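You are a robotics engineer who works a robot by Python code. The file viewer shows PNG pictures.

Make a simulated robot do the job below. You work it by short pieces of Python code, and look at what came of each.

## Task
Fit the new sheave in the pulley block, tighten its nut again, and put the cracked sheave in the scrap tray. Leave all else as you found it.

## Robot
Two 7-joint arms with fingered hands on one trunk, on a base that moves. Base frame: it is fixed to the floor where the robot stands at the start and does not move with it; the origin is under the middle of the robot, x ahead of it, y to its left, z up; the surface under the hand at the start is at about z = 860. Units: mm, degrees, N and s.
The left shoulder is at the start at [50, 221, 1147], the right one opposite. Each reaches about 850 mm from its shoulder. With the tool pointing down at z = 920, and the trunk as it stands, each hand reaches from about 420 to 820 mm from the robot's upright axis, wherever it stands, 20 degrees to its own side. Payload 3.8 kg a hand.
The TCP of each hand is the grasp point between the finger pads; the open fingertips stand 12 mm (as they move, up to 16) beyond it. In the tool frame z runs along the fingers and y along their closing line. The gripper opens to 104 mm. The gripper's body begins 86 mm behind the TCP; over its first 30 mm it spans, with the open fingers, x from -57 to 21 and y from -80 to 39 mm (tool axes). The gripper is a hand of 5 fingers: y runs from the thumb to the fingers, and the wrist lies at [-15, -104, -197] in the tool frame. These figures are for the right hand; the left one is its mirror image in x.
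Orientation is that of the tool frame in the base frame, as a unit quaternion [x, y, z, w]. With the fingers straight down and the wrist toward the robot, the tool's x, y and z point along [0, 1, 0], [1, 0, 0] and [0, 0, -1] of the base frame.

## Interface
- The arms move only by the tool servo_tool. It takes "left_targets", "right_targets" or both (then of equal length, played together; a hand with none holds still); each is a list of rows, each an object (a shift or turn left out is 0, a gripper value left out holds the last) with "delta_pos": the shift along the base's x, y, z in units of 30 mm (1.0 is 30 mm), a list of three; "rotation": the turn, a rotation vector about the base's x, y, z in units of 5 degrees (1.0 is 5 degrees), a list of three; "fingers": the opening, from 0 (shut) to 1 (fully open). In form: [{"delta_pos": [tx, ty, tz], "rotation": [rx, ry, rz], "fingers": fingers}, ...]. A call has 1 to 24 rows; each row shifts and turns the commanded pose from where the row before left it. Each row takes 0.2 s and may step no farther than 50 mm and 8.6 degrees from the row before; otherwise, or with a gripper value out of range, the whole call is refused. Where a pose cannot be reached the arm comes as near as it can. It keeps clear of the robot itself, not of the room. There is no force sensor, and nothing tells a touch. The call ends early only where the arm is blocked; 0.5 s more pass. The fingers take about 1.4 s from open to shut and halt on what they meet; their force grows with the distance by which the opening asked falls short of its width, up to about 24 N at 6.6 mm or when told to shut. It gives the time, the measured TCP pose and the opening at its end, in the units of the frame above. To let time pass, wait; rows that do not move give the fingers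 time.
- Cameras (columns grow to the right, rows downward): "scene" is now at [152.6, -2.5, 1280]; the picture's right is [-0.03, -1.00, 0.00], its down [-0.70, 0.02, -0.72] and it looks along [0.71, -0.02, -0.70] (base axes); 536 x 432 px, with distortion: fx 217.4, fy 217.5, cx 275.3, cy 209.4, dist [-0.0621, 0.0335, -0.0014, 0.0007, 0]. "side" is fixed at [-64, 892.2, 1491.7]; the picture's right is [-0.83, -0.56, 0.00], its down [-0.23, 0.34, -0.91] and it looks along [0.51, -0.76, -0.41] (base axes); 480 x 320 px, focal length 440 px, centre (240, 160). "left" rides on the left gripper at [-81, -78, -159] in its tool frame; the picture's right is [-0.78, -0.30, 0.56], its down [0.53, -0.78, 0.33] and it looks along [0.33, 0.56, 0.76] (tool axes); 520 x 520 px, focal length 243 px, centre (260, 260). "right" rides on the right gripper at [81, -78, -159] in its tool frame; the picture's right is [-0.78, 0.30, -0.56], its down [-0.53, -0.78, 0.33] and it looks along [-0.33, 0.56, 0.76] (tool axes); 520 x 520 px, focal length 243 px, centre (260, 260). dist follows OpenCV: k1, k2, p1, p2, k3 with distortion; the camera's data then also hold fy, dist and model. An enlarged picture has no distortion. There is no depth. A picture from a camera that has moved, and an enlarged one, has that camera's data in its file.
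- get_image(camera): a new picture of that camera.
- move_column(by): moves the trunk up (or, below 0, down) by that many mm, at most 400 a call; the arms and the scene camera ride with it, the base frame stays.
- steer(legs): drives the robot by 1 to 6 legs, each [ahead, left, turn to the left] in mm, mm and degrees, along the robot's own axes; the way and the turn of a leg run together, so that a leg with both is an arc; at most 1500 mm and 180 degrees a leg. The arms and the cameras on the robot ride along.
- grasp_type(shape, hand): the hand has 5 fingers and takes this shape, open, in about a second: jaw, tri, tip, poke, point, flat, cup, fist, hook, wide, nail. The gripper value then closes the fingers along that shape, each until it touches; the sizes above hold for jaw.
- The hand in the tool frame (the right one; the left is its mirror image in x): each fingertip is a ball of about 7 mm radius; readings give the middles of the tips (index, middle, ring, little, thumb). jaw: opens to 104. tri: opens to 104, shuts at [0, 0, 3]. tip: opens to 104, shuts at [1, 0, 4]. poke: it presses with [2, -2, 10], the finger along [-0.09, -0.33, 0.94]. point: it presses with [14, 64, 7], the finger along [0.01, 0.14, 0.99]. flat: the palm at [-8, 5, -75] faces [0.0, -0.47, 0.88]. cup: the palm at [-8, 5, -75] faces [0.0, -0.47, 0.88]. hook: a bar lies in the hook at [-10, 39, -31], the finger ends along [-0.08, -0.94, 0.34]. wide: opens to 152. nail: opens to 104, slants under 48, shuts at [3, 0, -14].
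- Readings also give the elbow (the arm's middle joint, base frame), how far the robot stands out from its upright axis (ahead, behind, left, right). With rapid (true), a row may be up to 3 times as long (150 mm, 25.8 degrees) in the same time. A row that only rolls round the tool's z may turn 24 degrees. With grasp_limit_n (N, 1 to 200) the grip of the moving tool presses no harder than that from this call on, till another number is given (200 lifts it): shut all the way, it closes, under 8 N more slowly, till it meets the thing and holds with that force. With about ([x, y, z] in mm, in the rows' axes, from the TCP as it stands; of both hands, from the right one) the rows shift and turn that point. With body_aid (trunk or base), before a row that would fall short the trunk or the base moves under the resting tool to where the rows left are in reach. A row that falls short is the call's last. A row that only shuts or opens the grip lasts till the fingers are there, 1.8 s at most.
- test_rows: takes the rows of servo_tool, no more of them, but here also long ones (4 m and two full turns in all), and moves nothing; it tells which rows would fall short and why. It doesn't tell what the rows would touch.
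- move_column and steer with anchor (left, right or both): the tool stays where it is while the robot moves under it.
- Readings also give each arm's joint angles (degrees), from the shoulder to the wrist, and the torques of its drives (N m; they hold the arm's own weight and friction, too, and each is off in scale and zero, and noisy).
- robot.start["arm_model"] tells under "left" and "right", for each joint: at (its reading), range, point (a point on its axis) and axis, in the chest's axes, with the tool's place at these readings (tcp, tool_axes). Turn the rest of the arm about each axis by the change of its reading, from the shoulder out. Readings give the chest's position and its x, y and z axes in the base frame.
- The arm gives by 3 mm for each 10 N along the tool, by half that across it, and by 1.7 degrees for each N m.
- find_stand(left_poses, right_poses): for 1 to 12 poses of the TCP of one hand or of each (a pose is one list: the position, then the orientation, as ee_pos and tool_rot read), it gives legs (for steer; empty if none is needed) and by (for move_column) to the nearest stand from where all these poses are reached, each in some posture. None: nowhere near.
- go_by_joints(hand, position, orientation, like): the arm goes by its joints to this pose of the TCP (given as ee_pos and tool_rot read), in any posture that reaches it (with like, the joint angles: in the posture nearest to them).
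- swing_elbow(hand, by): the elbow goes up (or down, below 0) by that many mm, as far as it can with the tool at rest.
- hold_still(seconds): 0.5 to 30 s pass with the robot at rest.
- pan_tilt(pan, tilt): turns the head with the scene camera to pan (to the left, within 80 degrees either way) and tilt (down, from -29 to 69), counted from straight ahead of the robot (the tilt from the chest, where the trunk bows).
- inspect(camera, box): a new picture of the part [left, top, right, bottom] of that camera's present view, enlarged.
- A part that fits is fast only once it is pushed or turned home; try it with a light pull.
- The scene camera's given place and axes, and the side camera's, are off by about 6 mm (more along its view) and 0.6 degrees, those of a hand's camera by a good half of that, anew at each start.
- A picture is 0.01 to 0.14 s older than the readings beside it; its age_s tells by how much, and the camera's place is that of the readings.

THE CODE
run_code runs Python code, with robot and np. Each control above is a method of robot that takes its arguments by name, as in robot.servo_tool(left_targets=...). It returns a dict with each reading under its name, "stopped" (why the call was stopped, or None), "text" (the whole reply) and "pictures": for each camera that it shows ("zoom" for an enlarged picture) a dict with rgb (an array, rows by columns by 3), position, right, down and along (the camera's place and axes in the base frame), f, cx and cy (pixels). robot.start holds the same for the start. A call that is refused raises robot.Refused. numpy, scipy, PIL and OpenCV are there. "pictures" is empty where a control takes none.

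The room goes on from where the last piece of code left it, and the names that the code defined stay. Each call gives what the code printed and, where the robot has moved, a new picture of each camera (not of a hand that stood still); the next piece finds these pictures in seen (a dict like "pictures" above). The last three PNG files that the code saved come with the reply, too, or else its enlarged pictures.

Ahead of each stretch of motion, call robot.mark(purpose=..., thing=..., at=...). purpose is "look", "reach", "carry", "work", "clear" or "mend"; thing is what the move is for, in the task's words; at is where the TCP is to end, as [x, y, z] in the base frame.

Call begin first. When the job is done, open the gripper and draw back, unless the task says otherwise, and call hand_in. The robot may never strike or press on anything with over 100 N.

Request:
begin()

```text
The code runs in /workdir/runs/start0.
time_s: 0.0
left_ee_pos: [417.3, 194.6, 1089.8]
left_tool_rot: [0.707, 0.707, 0.0, 0.0]
left_width: 103.6
left_shape: jaw
left_fingertips: [[-5.5, 58.3, 3.8], [11.5, 58.3, 3.7], [28.2, 59.6, 0.0], [44.1, 57.3, -19.1], [0.2, -59.1, 2.5]]
left_joint angles: [66.3, 50.7, -25.4, 134.2, 63.0, -115.2, 54.2]
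left_joint torques: [6.64, 2.9, 4.93, -0.58, -0.72, 0.7, -0.16]
left_elbow: [229.8, 437.6, 1067.0]
right_ee_pos: [449.6, -181.4, 1054.2]
right_tool_rot: [0.707, 0.707, 0.0, 0.0]
right_width: 103.5
right_shape: jaw
right_fingertips: [[5.9, 57.6, 3.8], [-11.4, 59.2, 3.8], [-28.2, 58.7, 0.1], [-43.1, 57.3, -19.5], [0.1, -59.0, 1.9]]
right_joint angles: [70.1, 55.4, -39.2, 130.9, 60.3, -103.2, 56.3]
right_joint torques: [14.83, 1.71, 4.96, -0.16, -0.65, 0.46, -0.05]
right_elbow: [219.7, -452.0, 1082.0]
trunk travel left (down, up): [-225.0, 231.0]
robot x, y, heading: [-0.8, -2.2, -0.1]
stands out: [526.0, 316.0, 516.0, 527.0]
chest position: [10.6, 0.7, 1152.7]
chest axes: [[0.99, 0.0, -0.1411], [0.0, 1.0, 0.0], [0.1411, 0.0, 0.99]]
head pan, tilt: [-1.5, 36.2]
at 0 s; pictures: scene, right, left, side
```

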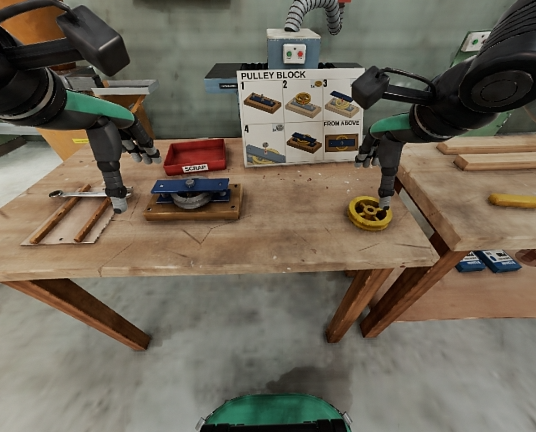

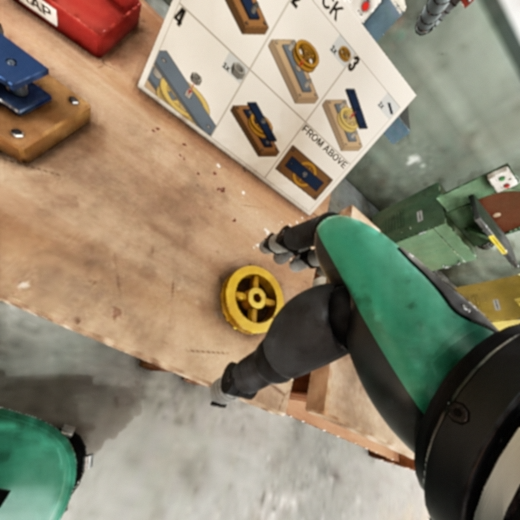

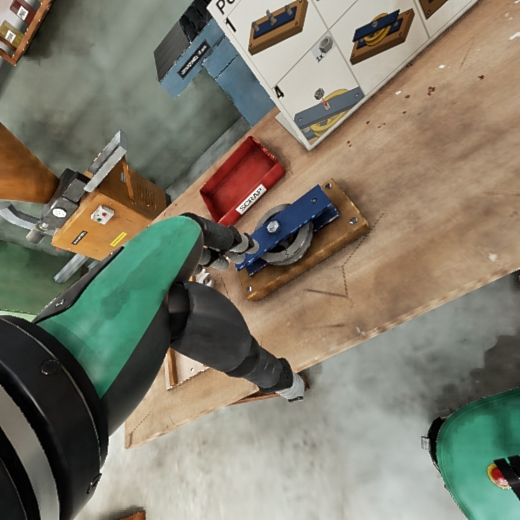

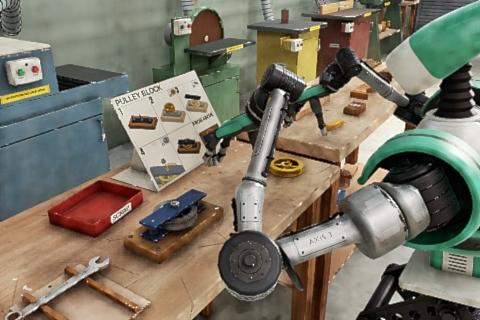

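```python
from PIL import Image
import cv2
print(robot.start.keys())
print(robot.start['arm_model'])
for k,v in robot.start['pictures'].items():
    print(k, {a:b for a,b in v.items() if a!='rgb'})
r=robot.inspect(camera='scene', box=[232,62,372,172]); z1=r['pictures']['zoom']; print(r['text'])
r=robot.inspect(camera='scene', box=[135,155,255,235]); z2=r['pictures']['zoom']
r=robot.inspect(camera='scene', box=[10,170,140,260]); z3=r['pictures']['zoom']
print({a:b for a,b in z3.items() if a!='rgb'}, z3['rgb'].shape)
```

```text
dict_keys(['stopped', 'text', 'time_s', 'left_ee_pos', 'left_tool_rot', 'left_width', 'left_shape', 'left_fingertips', 'left_joint angles', 'left_joint torques', 'left_elbow', 'right_ee_pos', 'right_tool_rot', 'right_width', 'right_shape', 'right_fingertips', 'right_joint angles', 'right_joint torques', 'right_elbow', 'trunk travel left (down, up)', 'robot x, y, heading', 'stands out', 'chest position', 'chest axes', 'head pan, tilt', 'pictures', 'arm_model'])
{'left': {'at': [66.34, 50.68, -25.4, 134.22, 63.04, -115.17, 54.24], 'range': [[-66.0, 170.0], [-23.0, 147.0], [-147.0, 147.0], [2.0, 144.0], [-164.0, 164.0], [-115.0, 115.0], [-172.0, 172.0]], 'point': [[39.7, 152.1, 0.2], [39.7, 221.1, 0.2], [90.6, 288.9, -22.0], [228.9, 439.0, -53.4], [262.6, 372.7, 26.3], [278.8, 208.9, 176.8], [317.7, 208.9, 138.0]], 'axis': [[0.0, -1.0, 0.0], [0.4011, 0.0, 0.916], [-0.5804, -0.7736, 0.2541], [0.4681, -0.5724, -0.6732], [-0.0726, 0.7343, -0.6749], [-0.5727, -0.5847, -0.5746], [-0.7081, -0.0002, 0.7061]], 'slides': [False, False, False, False, False, False, False], 'tcp': [409.9, 194.0, -3.8], 'tool_axes': [[-0.0004, 1.0, -0.0001], [0.9901, 0.0004, 0.1406], [0.1406, 0.0, -0.9901]]}, 'right': {'at': [70.13, 55.39, -39.2, 130.87, 60.27, -103.23, 56.34], 'range':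 [[-66.0, 170.0], [-23.0, 147.0], [-147.0, 147.0], [2.0, 144.0], [-164.0, 164.0], [-115.0, 115.0], [-172.0, 172.0]], 'point': [[39.7, -152.1, 0.2], [39.7, -221.1, 0.2], [86.5, -293.2, -16.7], [217.9, -450.8, -39.8], [267.5, -377.3, 23.7], [316.4, -196.7, 145.0], [355.4, -196.7, 106.1]], 'axis': [[0.0, -1.0, 0.0], [-0.3396, 0.0, -0.9406], [0.5342, -0.8231, -0.1929], [-0.3853, -0.4401, 0.811], [0.2195, 0.81, 0.5438], [0.5872, -0.5548, 0.5894], [0.7082, -0.0005, -0.706]], 'slides': [False, False, False, False, False, False, False], 'tcp': [447.6, -181.7, -35.6], 'tool_axes': [[0.0007, 1.0, 0.0001], [0.9901, -0.0008, 0.1407], [0.1407, 0.0, -0.9901]]}}
scene {'position': array([ 152.6,   -2.5, 1280. ]), 'right': array([-0.0267, -0.9996,  0.0038]), 'down': array([-0.6987,  0.0159, -0.7152]), 'along': array([ 0.7149, -0.0217, -0.6989]), 'f': 217.4, 'cx': 275.3, 'cy': 209.4, 'fy': 217.5, 'dist': array([-0.0621,  0.0335, -0.0014,  0.0007,  0.    ]), 'model': 'radial', 'age_s': 0.079}
right {'position': array([ 370.5, -100.4, 1212.6]), 'right': array([ 0.2974, -0.7764,  0.5557]), 'down': array([-0.7772, -0.5349, -0.3314]), 'along': array([ 0.5545, -0.3333, -0.7625]), 'f': 243.3, 'cx': 260.0, 'cy': 260.0, 'age_s': 0.09}
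left {'position': array([ 337.4,  112.6, 1249. ]), 'right': array([-0.2967, -0.7761, -0.5564]), 'down': array([-0.7763,  0.5354, -0.3328]), 'along': array([ 0.5562,  0.3331, -0.7613]), 'f': 243.3, 'cx': 260.0, 'cy': 260.0, 'age_s': 0.078}
side {'position': array([ -64. ,  892.2, 1491.7]), 'right': array([-0.8303, -0.5573,  0.    ]), 'down': array([-0.229 ,  0.3412, -0.9117]), 'along': array([ 0.5081, -0.757 , -0.411 ]), 'f': 439.6, 'cx': 240.0, 'cy': 160.0, 'age_s': 0.076}
3.74 times; it has an f, cx and cy of its own
{'position': array([ 152.6,   -2.5, 1280. ]), 'right': array([-0.0267, -0.9996,  0.0038]), 'down': array([-0.6987,  0.0159, -0.7152]), 'along': array([ 0.7149, -0.0217, -0.6989]), 'f': 882.0, 'cx': 1096.7, 'cy': 192.0, 'age_s': 0.079} (434, 536, 3)
at 0 s; pictures: 002_zoom.png, 003_zoom.png, 004_zoom.png
```

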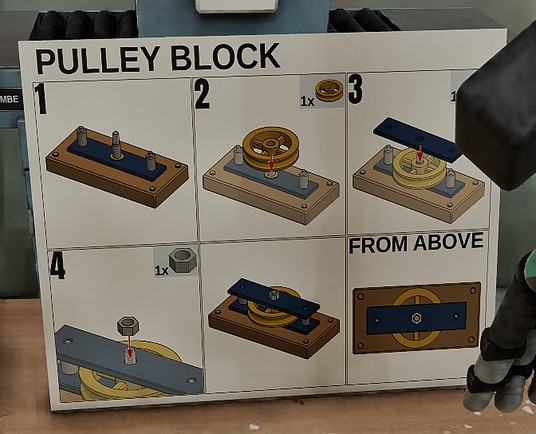

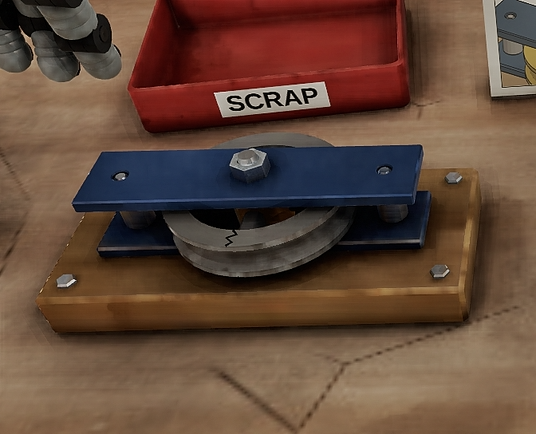

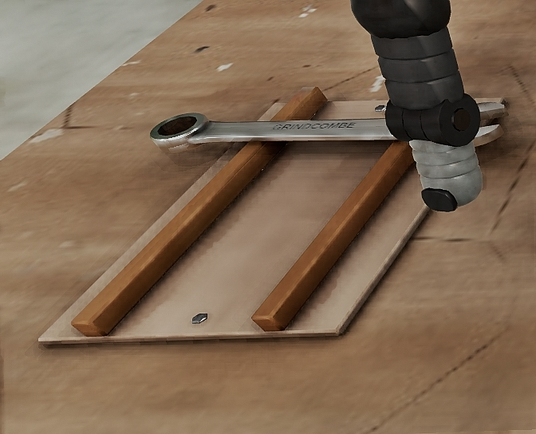

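```python
Z={}
def zoom(cam, box, name=None):
    r=robot.inspect(camera=cam, box=list(map(int,box)))
    z=r['pictures']['zoom']
    if name: Z[name]=z
    return z
Z['s_card']=z1;Z['s_block']=z2;Z['s_rack']=z3
zoom('left',[225,170,375,310],'l_block')
zoom('side',[115,175,235,270],'d_block')
zoom('side',[0,240,160,320],'d_rack')
```

```text
at 0 s; pictures: 005_zoom.png, 006_zoom.png, 007_zoom.png
```

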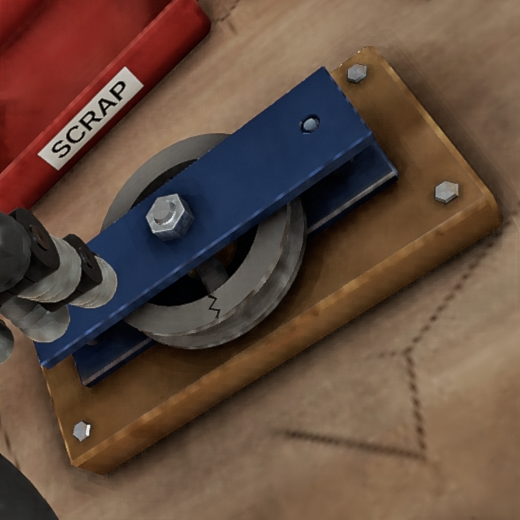

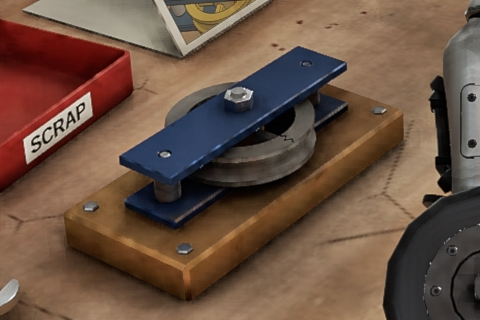

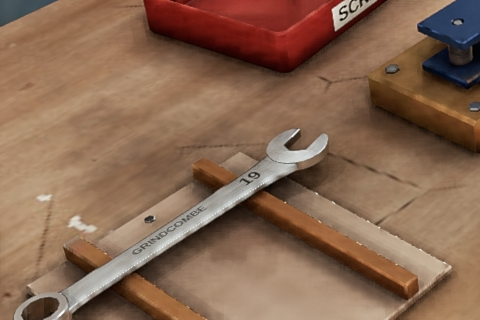

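```python
zoom('right',[210,255,300,345],'r_sheave')
zoom('scene',[335,180,405,240],'s_sheave')
zoom('right',[230,10,400,190],'r_card')
```

```text
at 0 s; pictures: 008_zoom.png, 009_zoom.png, 010_zoom.png
```

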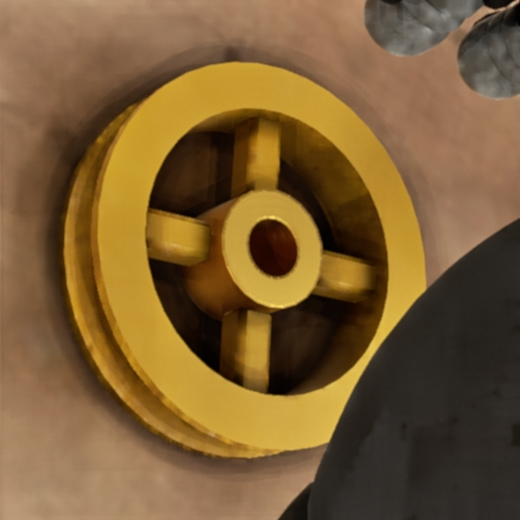

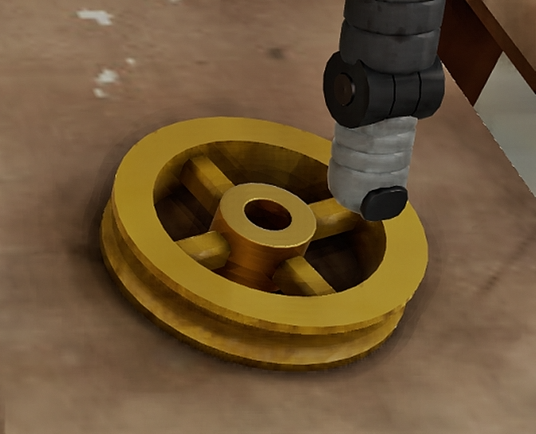

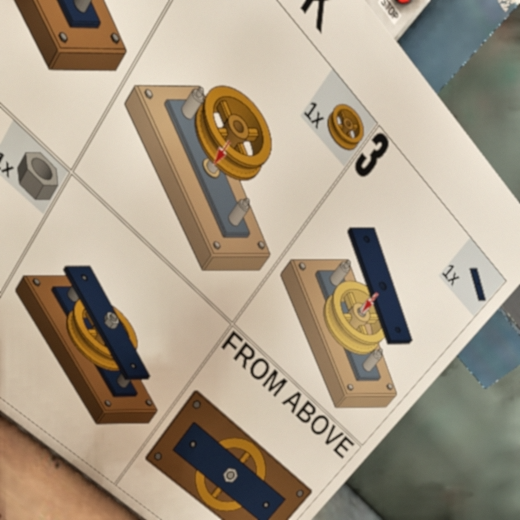

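```python
from scipy.spatial.transform import Rotation as Rot
from scipy.optimize import least_squares
np.set_printoptions(precision=2, suppress=True, linewidth=160)
def camR(c): 
    M=np.array([c['right'],c['down'],c['along']],float)
    U,S,Vt=np.linalg.svd(M); return U@Vt
def ray(c,u,v):
    fy=c.get('fy',c['f'])
    if 'dist' in c and c['dist'] is not None:
        K=np.array([[c['f'],0,c['cx']],[0,fy,c['cy']],[0,0,1.]])
        p=cv2.undistortPoints(np.array([[[u,v]]],float),K,np.array(c['dist'],float))[0,0]
        d=np.array([p[0],p[1],1.])
    else:
        d=np.array([(u-c['cx'])/c['f'],(v-c['cy'])/fy,1.])
    d=camR(c).T@d
    return np.array(c['position'],float), d/np.linalg.norm(d)
def proj(c,P):
    P=np.atleast_2d(np.array(P,float))
    q=(camR(c)@(P-np.array(c['position'])).T).T
    x=q[:,0]/q[:,2]; y=q[:,1]/q[:,2]
    if 'dist' in c and c['dist'] is not None:
        k1,k2,p1,p2,k3=c['dist']; r2=x*x+y*y
        f=1+k1*r2+k2*r2**2+k3*r2**3
        x,y=x*f+2*p1*x*y+p2*(r2+2*x*x), y*f+p1*(r2+2*y*y)+2*p2*x*y
    o=np.stack([x*c['f']+c['cx'],y*c.get('fy',c['f'])+c['cy']],1)
    return o[0] if len(o)==1 else o
def onz(c,u,v,z):
    o,d=ray(c,u,v); return o+d*(z-o[2])/d[2]
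def tri(obs):
    A=np.zeros((3,3));b=np.zeros(3);R=[]
    for c,u,v in obs:
        o,d=ray(c,u,v);M=np.eye(3)-np.outer(d,d);A+=M;b+=M@o;R.append((o,d))
    P=np.linalg.solve(A,b)
    return P,[round(float(np.linalg.norm(np.cross(P-o,d))),1) for o,d in R]
S=Z['s_block'];L=Z['l_block'];D=Z['d_block']
pts={'stud':[(S,248,157),(L,166,213),(D,239,92)],
'holeR':[(S,384,170),(L,310,124),(D,306,63)],
'holeL':[(S,121,176),(D,165,154)],
'boltFL':[(S,66,280),(L,81,430),(D,184,247)],
'boltFR':[(S,440,270),(L,446,190),(D,379,110)],
'boltBR':[(S,453,177),(L,357,72)],
}
for k,o in pts.items(): print(k,*tri(o))
print(tri([(Z['r_sheave'],273,246),(Z['s_sheave'],268,213)]))
zoom('scene',[180,172,204,194],'s_nut')
zoom('left',[258,212,288,242],'l_nut')
zoom('side',[160,195,190,215],'d_nut')
```

```text
stud [594.19 199.42 952.74] [0.8, 0.6, 0.3]
holeR [594.1  123.78 942.7 ] [1.2, 1.2, 0.3]
holeL [594.73 276.38 939.59] [0.5, 0.5]
boltFL [552.08 308.14 898.32] [1.0, 1.5, 0.6]
boltFR [550.57  92.02 901.32] [0.4, 1.9, 2.2]
boltBR [639.72  93.26 900.77] [1.0, 1.0]
(array([ 534.87, -255.12,  900.13]), [0.4, 0.4])
at 0 s; pictures: 011_zoom.png, 012_zoom.png, 013_zoom.png
```

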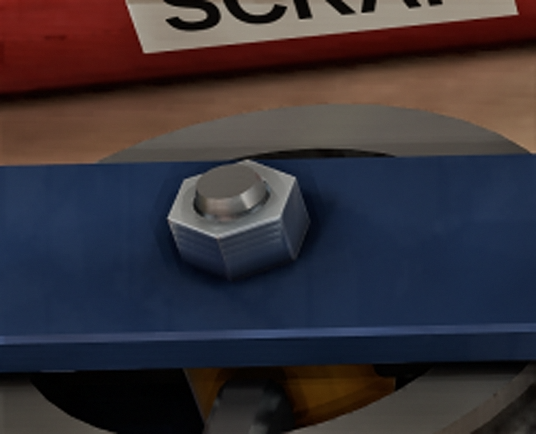

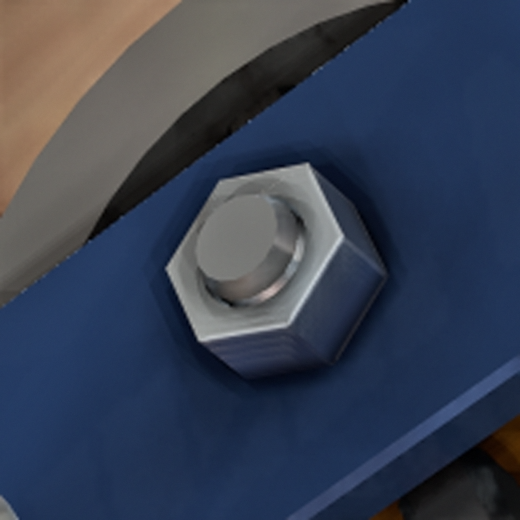

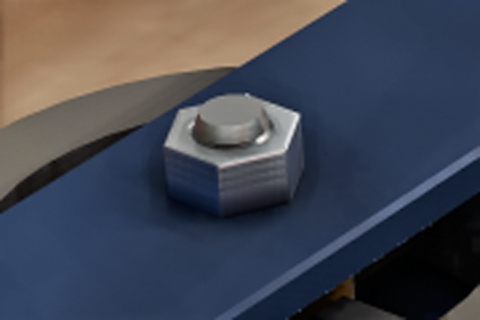

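```python
zoom('scene',[138,172,188,224],'s_bl')
zoom('scene',[200,172,250,224],'s_br')
zoom('left',[305,172,375,242],'l_br')
```

```text
at 0 s; pictures: 014_zoom.png, 015_zoom.png, 016_zoom.png
```

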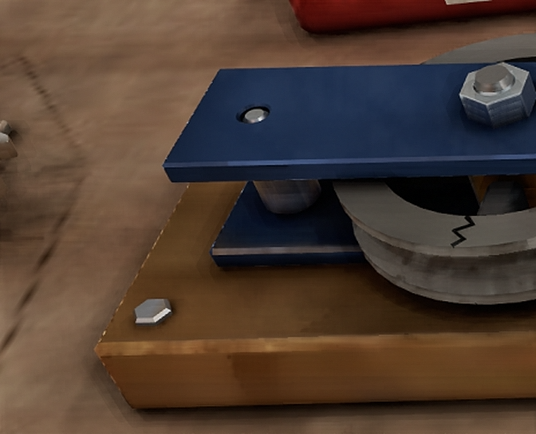

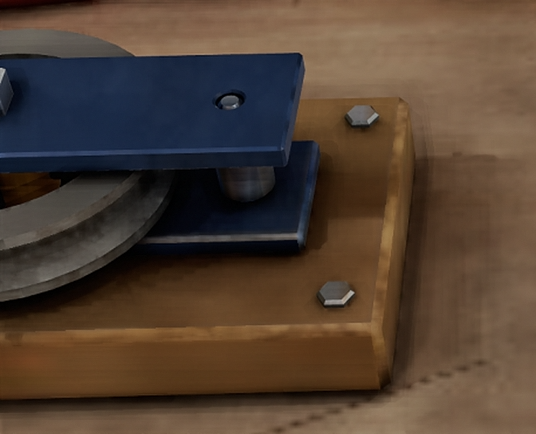

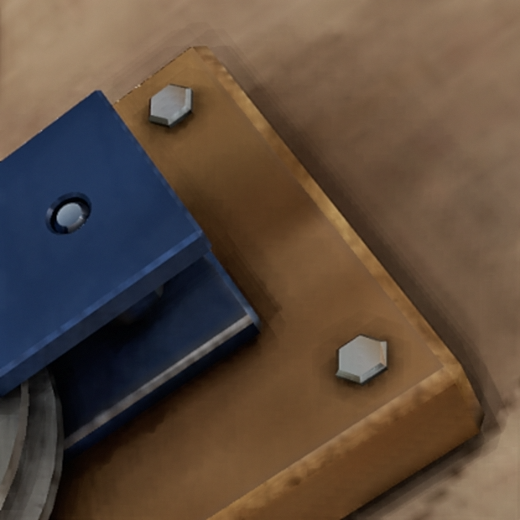

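```python
zoom('left',[225,240,295,310],'l_bl')
zoom('side',[120,210,195,268],'d_bl')
zoom('side',[165,182,230,230],'d_br')
```

```text
at 0 s; pictures: 017_zoom.png, 018_zoom.png, 019_zoom.png
```

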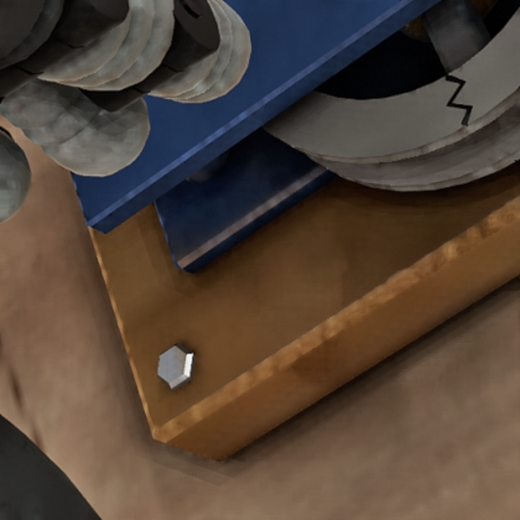

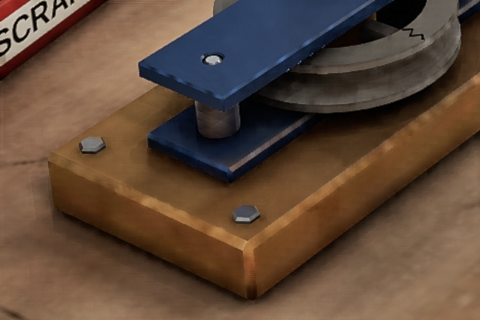

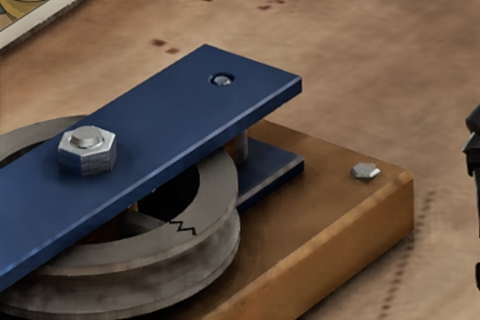

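```python
zoom('scene',[40,178,90,208],'s_ring')
zoom('side',[0,290,45,320],'d_ring')
zoom('side',[62,250,122,290],'d_open')
```

```text
at 0 s; pictures: 020_zoom.png, 021_zoom.png, 022_zoom.png
```

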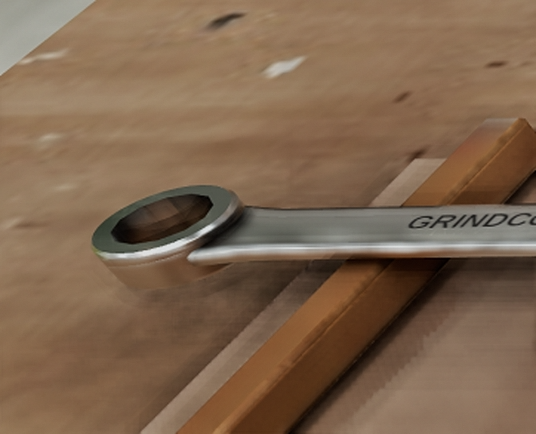

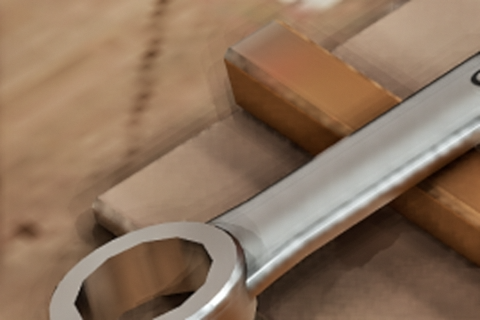

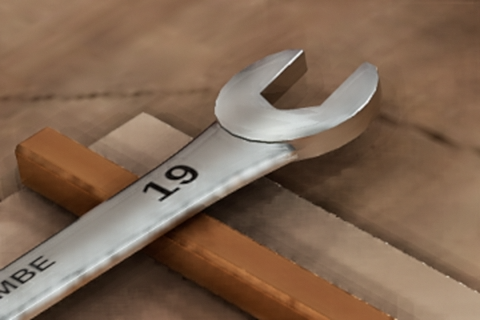

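```python
obs={
'stud':[('s_nut',227,181),('l_nut',236,236),('d_nut',229,108)],
'pinR':[('s_br',230,101),('l_br',70,215),('d_br',222,79)],
'pinL':[('s_bl',254,115),('d_bl',212,59)],
'bFL':[('s_bl',153,308),('l_bl',173,366),('d_bl',246,212)],
'bFR':[('s_br',335,291),('l_br',360,357),('d_br',366,169)],
'bBR':[('s_br',361,114),('l_br',170,103)],
'pBR':[('s_br',302,54),('l_br',98,91),('d_br',206,44)],
'pFR':[('s_br',288,151),('l_br',202,232),('d_br',301,77)],
'pFL':[('s_bl',164,165),('l_bl',88,224),('d_bl',222,98)],
'pBL':[('s_bl',219,69),('d_bl',139,64)],
'tFL':[('s_bl',133,408),('l_bl',222,460),('d_bl',250,299)],
'tFR':[('s_br',385,388),('l_br',482,428),('d_br',413,231)],
'crack':[('s_bl',452,247),('l_bl',466,124),('d_br',196,235)],
'ring':[('s_ring',163,218),('d_ring',144,279)],
'newhub':[('r_sheave',273,246),('s_sheave',268,213)],
'railL_back':[('s_ring',516,119),('d_ring',226,50)],
}
for k,o in obs.items():
    print(k,*tri([(Z[n],u,v) for n,u,v in o]))
for n,cs in [('s_nut',[(168,217),(184,178),(247,160),(296,178),(281,219),(218,237)]),('l_nut',[(166,268),(219,180),(308,163),(344,236),(290,326),(200,342)]),('d_nut',[(163,146),(179,109),(247,93),(301,114),(286,152),(218,166)])]:
    P=np.array([onz(Z[n],u,v,950) for u,v in cs]); c=P.mean(0)
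    print(n,c,np.linalg.norm(P-c,axis=1),np.degrees(np.arctan2(P[:,1]-c[1],P[:,0]-c[0]))%60)
zoom('right',[0,20,110,180],'r_block')
zoom('scene',[155,132,235,182],'s_tray')
zoom('side',[40,172,150,245],'d_tray')
```

```text
stud [595.17 200.08 954.48] [1.2, 1.2, 0.3]
pinR [593.79 123.74 942.65] [0.8, 1.3, 0.6]
pinL [595.01 276.99 939.6 ] [0.7, 0.7]
bFL [551.87 308.06 898.58] [0.6, 1.4, 1.0]
bFR [549.82  92.32 902.45] [0.2, 1.8, 2.0]
bBR [639.83  93.36 900.81] [0.8, 0.8]
pBR [617.23 104.98 942.77] [0.8, 1.2, 0.5]
pFR [570.8  103.84 941.47] [0.9, 1.7, 0.9]
pFL [572.26 295.79 939.34] [1.1, 1.5, 0.5]
pBL [618.76 296.41 939.32] [0.3, 0.3]
tFL [539.43 321.21 867.53] [0.5, 0.6, 0.1]
tFR [537.13  79.49 871.96] [0.8, 1.7, 2.4]
crack [541.61 204.02 931.46] [0.6, 1.8, 1.3]
ring [630.73 608.39 892.15] [1.6, 1.6]
newhub [ 534.87 -255.12  900.13] [0.4, 0.4]
railL_back [689.12 560.03 878.98] [1.5, 1.5]
s_nut [594.55 200.41 950.  ] [10.5  11.04 10.5  10.58 11.14 10.54] [58.32 59.07  1.41 59.88 57.89  1.94]
l_nut [597.54 200.66 950.  ] [10.83 10.91 10.76 10.78 10.86 10.8 ] [59.95  0.65  0.43 59.96  0.91  0.82]
d_nut [595.63 198.79 950.  ] [11.13 11.18 11.46 11.08 11.37 11.05] [ 0.32 58.68  0.27  0.05 57.25  0.26]
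at 0 s; pictures: 023_zoom.png, 024_zoom.png, 025_zoom.png
```

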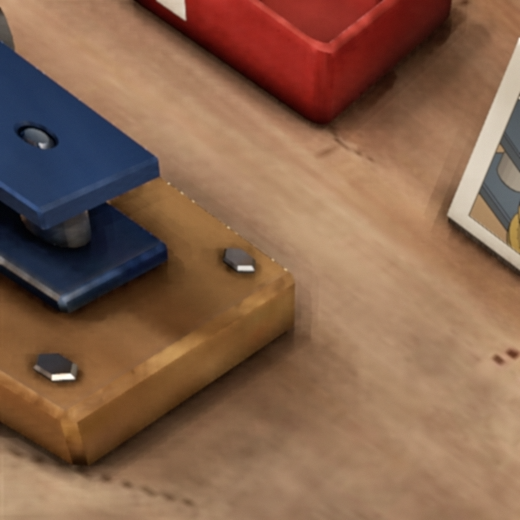

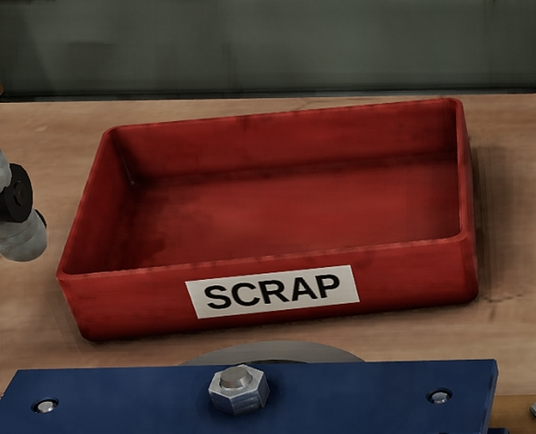

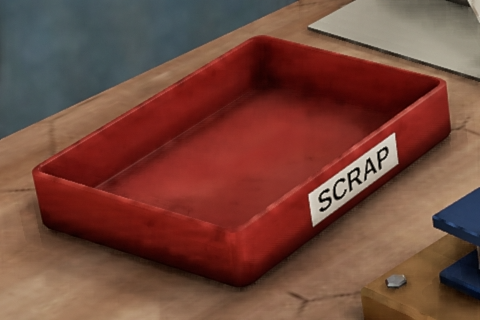

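```python
obs['pinR'].append(('r_block',35,134))
obs['pBR'].append(('r_block',158,158)); obs['pFR'].append(('r_block',40,214))
obs['bFR'].append(('r_block',55,364)); obs['bBR'].append(('r_block',238,257)); obs['tFR'].append(('r_block',82,464))
obs['trFL']=[('s_tray',59,275),('d_tray',238,229)]
obs['trFR']=[('s_tray',468,238),('d_tray',446,81),('r_block',326,52)]
obs['trBR']=[('s_tray',459,100),('d_tray',260,36)]
obs['trBL']=[('s_tray',108,130),('d_tray',34,168)]
obs['trFLb']=[('s_tray',86,340),('d_tray',240,286)]
obs['trFRb']=[('s_tray',476,300),('d_tray',449,138),('r_block',320,123)]
camof=lambda n:{'s':0,'l':1,'d':2,'r':3}[n[0]]
def adj(c,x):
    c=dict(c); R=Rot.from_rotvec(x[3:]).as_matrix()
    c['position']=np.array(c['position'])+x[:3]
    for k in('right','down','along'): c[k]=R@np.array(c[k])
    return c
names=list(obs)
P0=np.array([tri([(Z[n],u,v) for n,u,v in obs[k]])[0] for k in names])
groups=[['pinR','pinL'],['bFL','bFR','bBR'],['pBR','pFR','pFL','pBL'],['tFL','tFR','trFLb','trFRb'],['trFL','trFR','trBR','trBL']]
def res(x):
    cx=x[:24].reshape(4,6);P=x[24:].reshape(-1,3);r=[]
    cams={}
    for i,k in enumerate(names):
        for n,u,v in obs[k]:
            if n not in cams: cams[n]=adj(Z[n],cx[camof(n)])
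            c=cams[n]
            dist=np.linalg.norm(P[i]-c['position'])
            sg=1.5 if k[0]=='t' or k.startswith('rail') or k=='ring' else 0.4
            r+=list((proj(c,P[i])-[u,v])/c['f']*dist/sg)
    for g in groups:
        zs=np.array([P[names.index(k),2] for k in g]); r+=list((zs-zs.mean())/(1.0 if g[0][0]=='t' else 0.25))
    for j,(sp,sa) in enumerate([(3.5,.35),(2,.2),(3.5,.35),(2,.2)]):
        r+=list(cx[j,:3]/sp)+list(np.degrees(cx[j,3:])/sa)
    return np.array(r)
sol=least_squares(res,np.r_[np.zeros(24),P0.ravel()],x_scale='jac')
cx=sol.x[:24].reshape(4,6);PB=dict(zip(names,sol.x[24:].reshape(-1,3)))
print(sol.cost)
print(np.c_[cx[:,:3],np.degrees(cx[:,3:])])
for k in names: print(k,PB[k])
cov=np.linalg.inv(sol.jac.T@sol.jac); print(np.sqrt(np.diag(cov))[24:27])
```

```text
25.15902436084357
[[-4.98  0.72  4.32  0.19  0.03 -0.19]
 [-1.31  2.02  0.71  0.05 -0.07  0.14]
 [ 3.25 -1.73 -1.56  0.13  0.09  0.3 ]
 [ 1.87 -1.69 -1.61 -0.11  0.03 -0.09]]
stud [599.12 204.62 951.75]
pinR [599.11 127.21 938.59]
pinL [598.21 282.3  938.38]
bFL [553.63 313.27 897.36]
bFR [554.83  95.15 897.48]
bBR [643.72  95.81 897.47]
pBR [623.59 107.85 937.98]
pFR [575.03 107.14 937.75]
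pFL [574.5  301.13 937.93]
pBL [622.15 301.78 937.99]
tFL [540.83 326.58 866.32]
tFR [542.28  82.28 866.53]
crack [544.64 208.69 928.86]
ring [630.44 613.59 894.15]
newhub [ 539.34 -260.95  892.9 ]
railL_back [689.79 565.41 880.11]
trFL [742.95 337.48 905.26]
trFR [773.97 146.03 904.12]
trBR [924.06 171.4  904.43]
trBL [893.75 362.06 904.89]
trFLb [745.94 339.31 866.51]
trFRb [775.55 148.6  865.72]
[2.04 1.55 2.01]
at 0 s; pictures: none, as the robot has not moved
```

```python
def C(n): return adj(Z[n],cx[camof(n)])
sc0=adj(robot.start['pictures']['scene'],cx[0]); rc0=adj(robot.start['pictures']['right'],cx[3]); lc0=adj(robot.start['pictures']['left'],cx[1])
print('table edge',[onz(sc0,u,v,866) for u,v in [(5,272),(140,271),(268,268),(436,256)]])
print('legs',[onz(sc0,u,v,0) for u,v in [(145,350),(332,342),(370,338)]])
print('base front',tri([(sc0,350,417),(rc0,85,458)]), [onz(sc0,275,395,z) for z in (200,300,400)])
# spanner
for zz in (888,891,894):
    print(zz,'ring',onz(C('s_ring'),163,218,zz),onz(C('d_ring'),144,279,zz))
c=C('d_open')
for nm,(u,v) in dict(tipA=(303,50),rootA=(261,93),mid=(277,109),rootB=(320,106),tipB=(363,64)).items(): print(nm,onz(c,u,v,891))
c=C('d_rack')
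print('shank',[onz(c,u,v,888) for u,v in [(66,291),(76,305),(262,162),(275,175)]])
print('rails d',[onz(c,u,v,881) for u,v in [(193,165),(203,160),(417,277),(406,286),(65,246),(79,239)]])
c=C('s_rack')
print('rails s',[onz(c,u,v,881) for u,v in [(72,321),(95,320),(252,317),(272,316),(303,88),(318,87)]])
print('rack plate',[onz(c,u,v,869) for u,v in [(38,339),(338,333),(505,99),(277,101)]])
print('tips in scene', onz(c,505,104,891), onz(c,502,127,891), proj(c,onz(C('d_open'),303,50,891)), proj(c,onz(C('d_open'),363,64,891)))
print(tri([(c,504,104),(C('d_open'),303,50)]),tri([(c,500,125),(C('d_open'),363,64)]))
c=C('r_sheave')
for zz in (888,890,893):
  ctr=onz(c,273,246,zz)
  print(zz,ctr,[onz(c,u,v,zz)-ctr for u,v in [(235,62),(97,220),(290,450),(425,270),(147,220),(250,108),(386,260),(280,394),(222,240),(322,250),(249,245),(298,247)]])
```

```text
table edge [array([399.03, 570.14, 866.  ]), array([392.01, 284.92, 866.  ]), array([394.03,   6.47, 866.  ]), array([ 410.  , -380.06,  866.  ])]
legs [array([437.51, 664.7 ,   0.  ]), array([ 450.07, -310.44,    0.  ]), array([ 460.67, -518.07,    0.  ])]
base front (array([ 163.81, -260.  ,  219.03]), [11.8, 11.8]) [array([227.91,  -3.06, 200.  ]), array([220.5 ,  -2.94, 300.  ]), array([213.1 ,  -2.83, 400.  ])]
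888 ring [637.68 623.03 888.  ] [638.12 610.6  888.  ]
891 ring [633.97 618.3  891.  ] [634.64 612.   891.  ]
894 ring [630.26 613.57 894.  ] [631.16 613.39 894.  ]
tipA [647.44 402.12 891.  ]
rootA [641.57 421.29 891.  ]
mid [632.34 423.43 891.  ]
rootB [623.72 416.02 891.  ]
tipB [628.66 397.   891.  ]
shank [array([639.02, 593.15, 888.  ]), array([622.65, 596.55, 888.  ]), array([642.1 , 440.74, 888.  ]), array([622.56, 444.98, 888.  ])]
rails d [array([688.8, 465.8, 881. ]), array([687.7 , 458.15, 881.  ]), array([471.25, 455.21, 881.  ]), array([471.16, 464.88, 881.  ]), array([686.37, 566.35, 881.  ]), array([684.94, 557.2 , 881.  ])]
rails s [array([472.07, 571.04, 881.  ]), array([472.4 , 558.53, 881.  ]), array([471.92, 470.67, 881.  ]), array([472.31, 459.72, 881.  ]), array([687.52, 571.75, 881.  ]), array([688.42, 561.35, 881.  ])]
rack plate [array([469.11, 597.31, 869.  ]), array([468.31, 427.47, 869.  ]), array([685.35, 428.36, 869.  ]), array([687.96, 598.61, 869.  ])]
tips in scene [651.11 403.02 891.  ] [625.58 393.75 891.  ] [503.97 107.23] [499.25 124.21]
(array([648.24, 402.03, 891.81]), [1.1, 1.1]) (array([628.8 , 396.78, 890.52]), [0.3, 0.3])
888 [ 541.9  -263.44  888.  ] [array([44.33, 31.36,  0.  ]), array([-20.52,  50.76,   0.  ]), array([-49.14, -24.9 ,   0.  ]), array([ 20.02, -50.79,   0.  ]), array([-13.16,  37.9 ,   0.  ]), array([33.98, 21.71,  0.  ]), array([ 15.71, -36.7 ,   0.  ]), array([-36.88, -16.74,   0.  ]), array([-6.67, 15.34,  0.  ]), array([  7.18, -15.24,   0.  ]), array([-3.65,  7.12,  0.  ]), array([ 3.91, -7.58,  0.  ])]
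890 [ 540.85 -262.44  890.  ] [array([44.05, 31.17,  0.  ]), array([-20.4 ,  50.45,   0.  ]), array([-48.84, -24.75,   0.  ]), array([ 19.9 , -50.47,   0.  ]), array([-13.08,  37.67,   0.  ]), array([33.77, 21.57,  0.  ]), array([ 15.62, -36.47,   0.  ]), array([-36.65, -16.64,   0.  ]), array([-6.62, 15.25,  0.  ]), array([  7.14, -15.14,   0.  ]), array([-3.63,  7.07,  0.  ]), array([ 3.88, -7.53,  0.  ])]
893 [ 539.28 -260.95  893.  ] [array([43.64, 30.88,  0.  ]), array([-20.21,  49.97,   0.  ]), array([-48.38, -24.52,   0.  ]), array([ 19.71, -50.  ,   0.  ]), array([-12.96,  37.31,   0.  ]), array([33.45, 21.37,  0.  ]), array([ 15.47, -36.13,   0.  ]), array([-36.31, -16.49,   0.  ]), array([-6.56, 15.1 ,  0.  ]), array([  7.07, -15.  ,   0.  ]), array([-3.6,  7. ,  0. ]), array([ 3.85, -7.46,  0.  ])]
at 0 s; pictures: none, as the robot has not moved
```

```python
AM=robot.start['arm_model']
def fk(side,q,chestp,chestR,allpts=False):
    m=AM[side]; R=np.eye(3); t=np.zeros(3); pts=[];axs=[]
    for i in range(7):
        a=np.array(m['axis'][i]);a=a/np.linalg.norm(a);p=np.array(m['point'][i])
        pts.append(chestp+chestR@(R@p+t)); axs.append(chestR@R@a)
        Ri=Rot.from_rotvec(a*np.radians(q[i]-m['at'][i])).as_matrix()
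        t=t+R@(p-Ri@p); R=R@Ri
    P=chestp+chestR@(R@np.array(m['tcp'])+t); Rt=chestR@R@np.array(m['tool_axes']).T
    return (P,Rt,np.array(pts),np.array(axs)) if allpts else (P,Rt)
st=robot.start
cp0=np.array(st['chest position']);cR0=np.array(st['chest axes']).T
for s in('left','right'): print(fk(s,st[s+'_joint angles'],cp0,cR0), fk(s,st[s+'_joint angles'],cp0,cR0.T)[0])
R0=np.array([[0,1,0],[1,0,0],[0,0,-1.]]).T
def Ryaw(yaw,pitch=0): # yaw about base z, pitch>0 leans fingers forward
    return Rot.from_euler('z',yaw,degrees=True).as_matrix()@Rot.from_euler('y',-pitch,degrees=True).as_matrix()@R0
def quat(R): return list(map(float,Rot.from_matrix(R).as_quat()))
def ik(side,P,R,q0,chestp,chestR,margin=3):
    rg=np.array(AM[side]['range']);lo=rg[:,0]+margin;hi=rg[:,1]-margin
    q=np.clip(np.array(q0,float),lo,hi)
    for it in range(60):
        p,r,pts,axs=fk(side,q,chestp,chestR,True)
        e=np.r_[(P-p)/200,Rot.from_matrix(R@r.T).as_rotvec()]
        if np.linalg.norm(e)<2e-3: return q,True
        J=np.r_[np.cross(axs,p-pts).T/200,axs.T]
        w=np.ones(7)
        for k in range(3):
            Jw=J*w; dq=w*(Jw.T@np.linalg.solve(Jw@Jw.T+1e-3*np.eye(6),e))
            bad=((q<=lo+1e-6)&(dq<0))|((q>=hi-1e-6)&(dq>0))
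            if not bad.any(): break
            w[bad]=0
        dq=np.degrees(dq); dq*=min(1,15/max(1e-9,np.abs(dq).max()))
        q=np.clip(q+dq,lo,hi)
    return q,False
def yawrange(side,P,base=(0,0,0),y0=0):
    cp=cp0+np.array(base); out=[]
    qs,ok=ik(side,np.array(P,float),Ryaw(y0),st[side+'_joint angles'],cp,cR0)
    if not ok: return None
    for sg in(-1,1):
        q=qs;y=y0
        while abs(y-y0)<250:
            q2,ok=ik(side,np.array(P,float),Ryaw(y+sg*5),q,cp,cR0)
            if not ok: break
            q=q2;y+=sg*5
        out.append(y)
    return out
for base in [(0,0,0),(60,100,0),(100,150,0),(100,200,0),(140,200,0),(100,200,80)]:
    print(base,'Rnut',yawrange('right',[599,205,947],base,40),'Lnut',yawrange('left',[599,205,947],base),'Rtray',yawrange('right',[825,250,930],base,40),'Ltray',yawrange('left',[825,250,930],base),'Rnew',yawrange('right',[540,-262,885],base),'Lsp',yawrange('left',[631,530,889],base))
```

```text
(array([ 415.94,  195.06, 1090.84]), array([[-0.,  1., -0.],
       [ 1.,  0.,  0.],
       [ 0., -0., -1.]])) [ 417.08  195.06 1206.55]
(array([ 448.5 , -180.84, 1054.09]), array([[-0.,  1., -0.],
       [ 1.,  0., -0.],
       [-0., -0., -1.]])) [ 458.61 -180.84 1180.36]
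(0, 0, 0) Rnut [5, 70] Lnut [-120, 130] Rtray None Ltray None Rnew [-145, 185] Lsp [-25, 100]
(60, 100, 0) Rnut [-60, 130] Lnut [-195, 135] Rtray None Ltray [-20, 25] Rnew [-140, 190] Lsp [-85, 145]
(100, 150, 0) Rnut [-100, 175] Lnut [-215, 125] Rtray None Ltray [-50, 45] Rnew [-140, 185] Lsp [-165, 160]
(100, 200, 0) Rnut [-125, 205] Lnut [-210, 125] Rtray None Ltray [-45, 35] Rnew [-155, 170] Lsp [-180, 150]
(140, 200, 0) Rnut [-120, 225] Lnut [-230, 120] Rtray [-30, 60] Ltray [-70, 55] Rnew [-145, 180] Lsp [-190, 140]
(100, 200, 80) Rnut [-120, 210] Lnut [-215, 120] Rtray None Ltray [-40, 30] Rnew [-150, 170] Lsp [-175, 145]
at 0 s; pictures: none, as the robot has not moved
```

```python
LOG=[]
last=robot.start
def show(r,side=None):
    ks=['time_s','stopped']
    for s in (['left','right'] if side is None else [side]):
        ks+=[s+'_ee_pos',s+'_width',s+'_joint angles',s+'_joint torques',s+'_elbow',s+'_fingertips']
    for k in ks:
        if k in r: print(k,r[k])
    for s in (['left','right'] if side is None else [side]):
        R=Rot.from_quat(r[s+'_tool_rot']).as_matrix()@R0.T
        print(s,'yaw,pitch,roll',Rot.from_matrix(R).as_euler('ZYX',degrees=True))
def rec(r):
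    global last
    last=r; LOG.append({k:v for k,v in r.items() if k!='pictures'}); return r
print(robot.find_stand(left_poses=[[631,530,889]+quat(R0),[599,205,940]+quat(R0)], right_poses=[[599,205,947]+quat(Ryaw(-30)),[599,205,947]+quat(Ryaw(150)),[830,252,900]+quat(Ryaw(20)),[540,-262,885]+quat(R0)])['text'])
print(yawrange('right',[830,250,900],(150,180,0),20),yawrange('right',[830,250,980],(150,180,0),20),yawrange('right',[599,205,947],(150,180,0),20))
robot.mark(purpose='reach',thing='spanner',at=[567,375,1090])
r=rec(robot.steer(legs=[[155,185,0]]))
print(r['text'])
```

```text
legs: [[225.0, 225.0, 0.0]]
by: 0.0
[-25, 55] [-25, 60] [-115, 230]
time_s: 2.3
left_ee_pos: [573.9, 382.0, 1090.1]
left_tool_rot: [0.707, 0.707, 0.0, -0.001]
left_width: 103.6
left_shape: jaw
left_fingertips: [[-5.5, 58.3, 3.8], [11.5, 58.3, 3.7], [28.2, 59.6, 0.0], [44.1, 57.3, -19.1], [0.2, -59.1, 2.5]]
left_joint angles: [66.3, 50.7, -25.4, 134.2, 63.0, -115.1, 54.2]
left_joint torques: [6.88, 2.98, 5.1, -0.72, -0.61, 0.68, -0.18]
left_elbow: [388.0, 624.6, 1063.4]
right_ee_pos: [607.5, 4.9, 1053.1]
right_tool_rot: [0.707, 0.707, -0.001, 0.0]
right_width: 103.5
right_shape: jaw
right_fingertips: [[5.9, 57.6, 3.8], [-11.4, 59.2, 3.8], [-28.2, 58.7, 0.1], [-43.1, 57.3, -19.5], [0.1, -59.0, 1.9]]
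right_joint angles: [70.1, 55.4, -39.2, 130.9, 60.3, -103.2, 56.3]
right_joint torques: [15.55, 1.55, 5.08, -0.17, -0.66, 0.35, -0.05]
right_elbow: [377.5, -265.2, 1082.8]
trunk travel left (down, up): [-225.0, 231.0]
robot x, y, heading: [155.4, 189.0, 0.1]
stands out: [526.0, 380.0, 517.0, 526.0]
chest position: [169.7, 187.8, 1151.6]
chest axes: [[0.9899, 0.0002, -0.1419], [-0.0003, 1.0, -0.0007], [0.1419, 0.0008, 0.9899]]
head pan, tilt: [-1.5, 36.2]
at 2 s; pictures: scene, right, left, side
```

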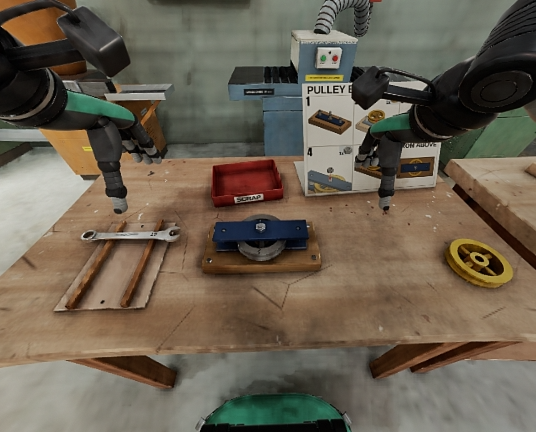

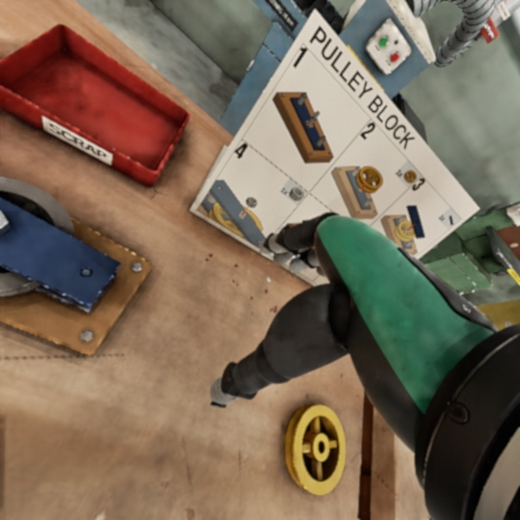

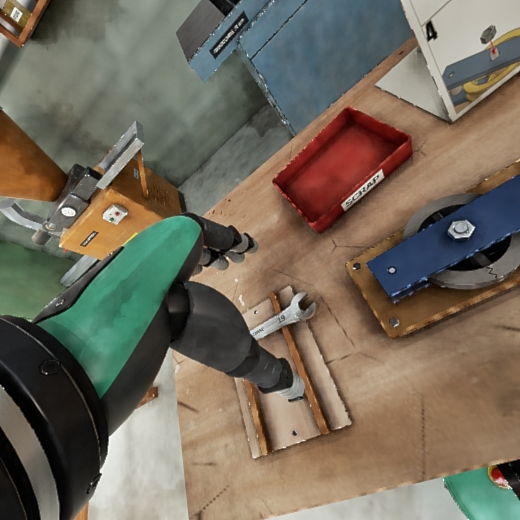

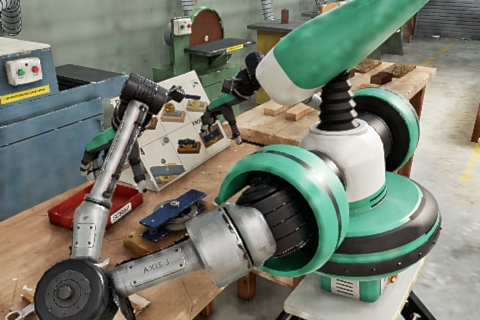

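```python
ZP={}  # tool poses belonging to zooms
def zoom(cam, box, name=None):
    r=robot.inspect(camera=cam, box=list(map(int,box)))
    z=r['pictures']['zoom']; z['cam']=cam
    if name: Z[name]=z
    return z
zoom('scene',[198,210,268,280],'s2_bl')
zoom('scene',[255,210,325,280],'s2_br')
zoom('scene',[75,212,190,262],'s2_sp')
```

```text
at 2 s; pictures: 029_zoom.png, 030_zoom.png, 031_zoom.png
```

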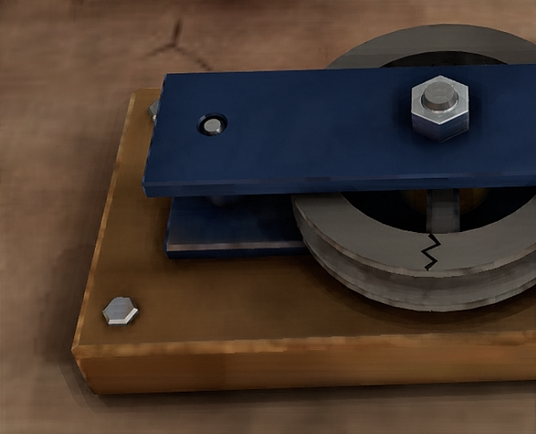

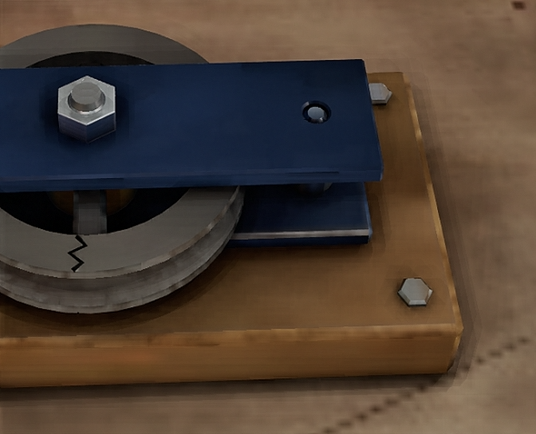

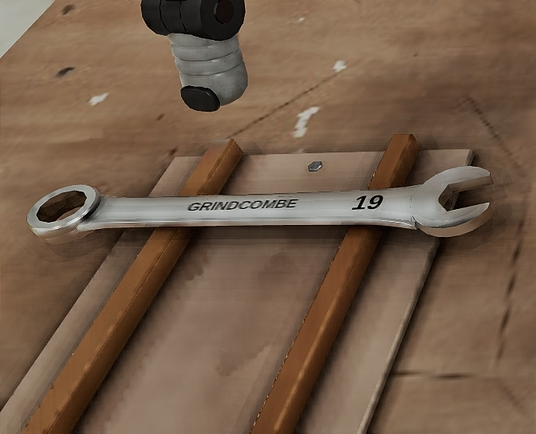

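```python
zoom('left',[340,215,480,355],'l2_bl')
zoom('left',[245,275,330,360],'l2_sp')
zoom('right',[20,215,160,355],'r2_br')
```

```text
at 2 s; pictures: 032_zoom.png, 033_zoom.png, 034_zoom.png
```

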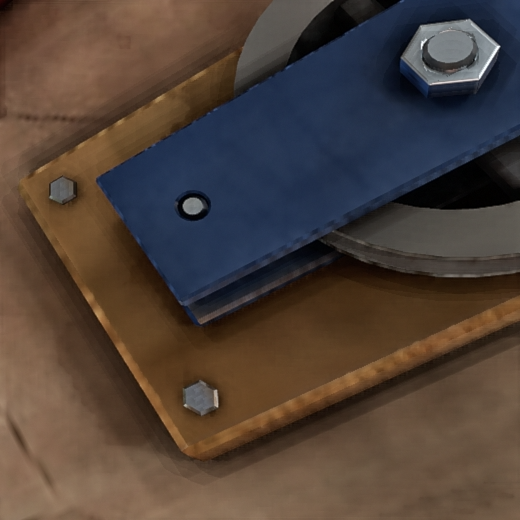

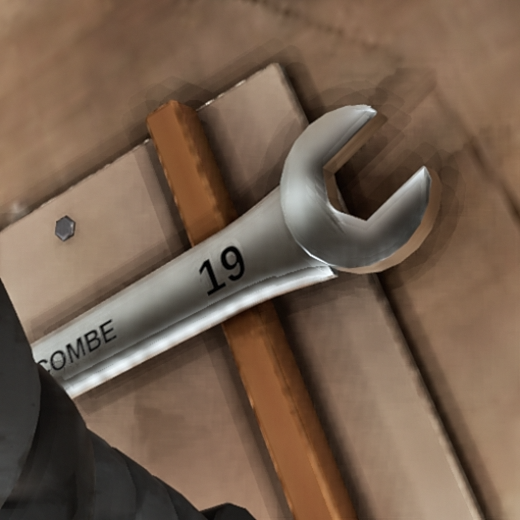

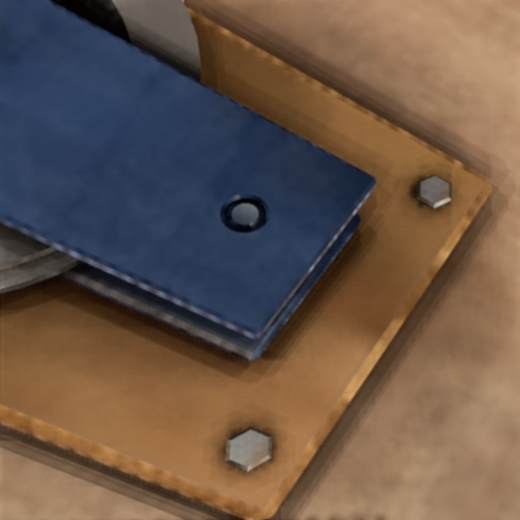

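```python
zoom('scene',[150,218,190,250],'s2_open')
zoom('scene',[72,220,112,252],'s2_ring')
zoom('scene',[438,230,522,296],'s2_sheave')
```

```text
at 2 s; pictures: 035_zoom.png, 036_zoom.png, 037_zoom.png
```

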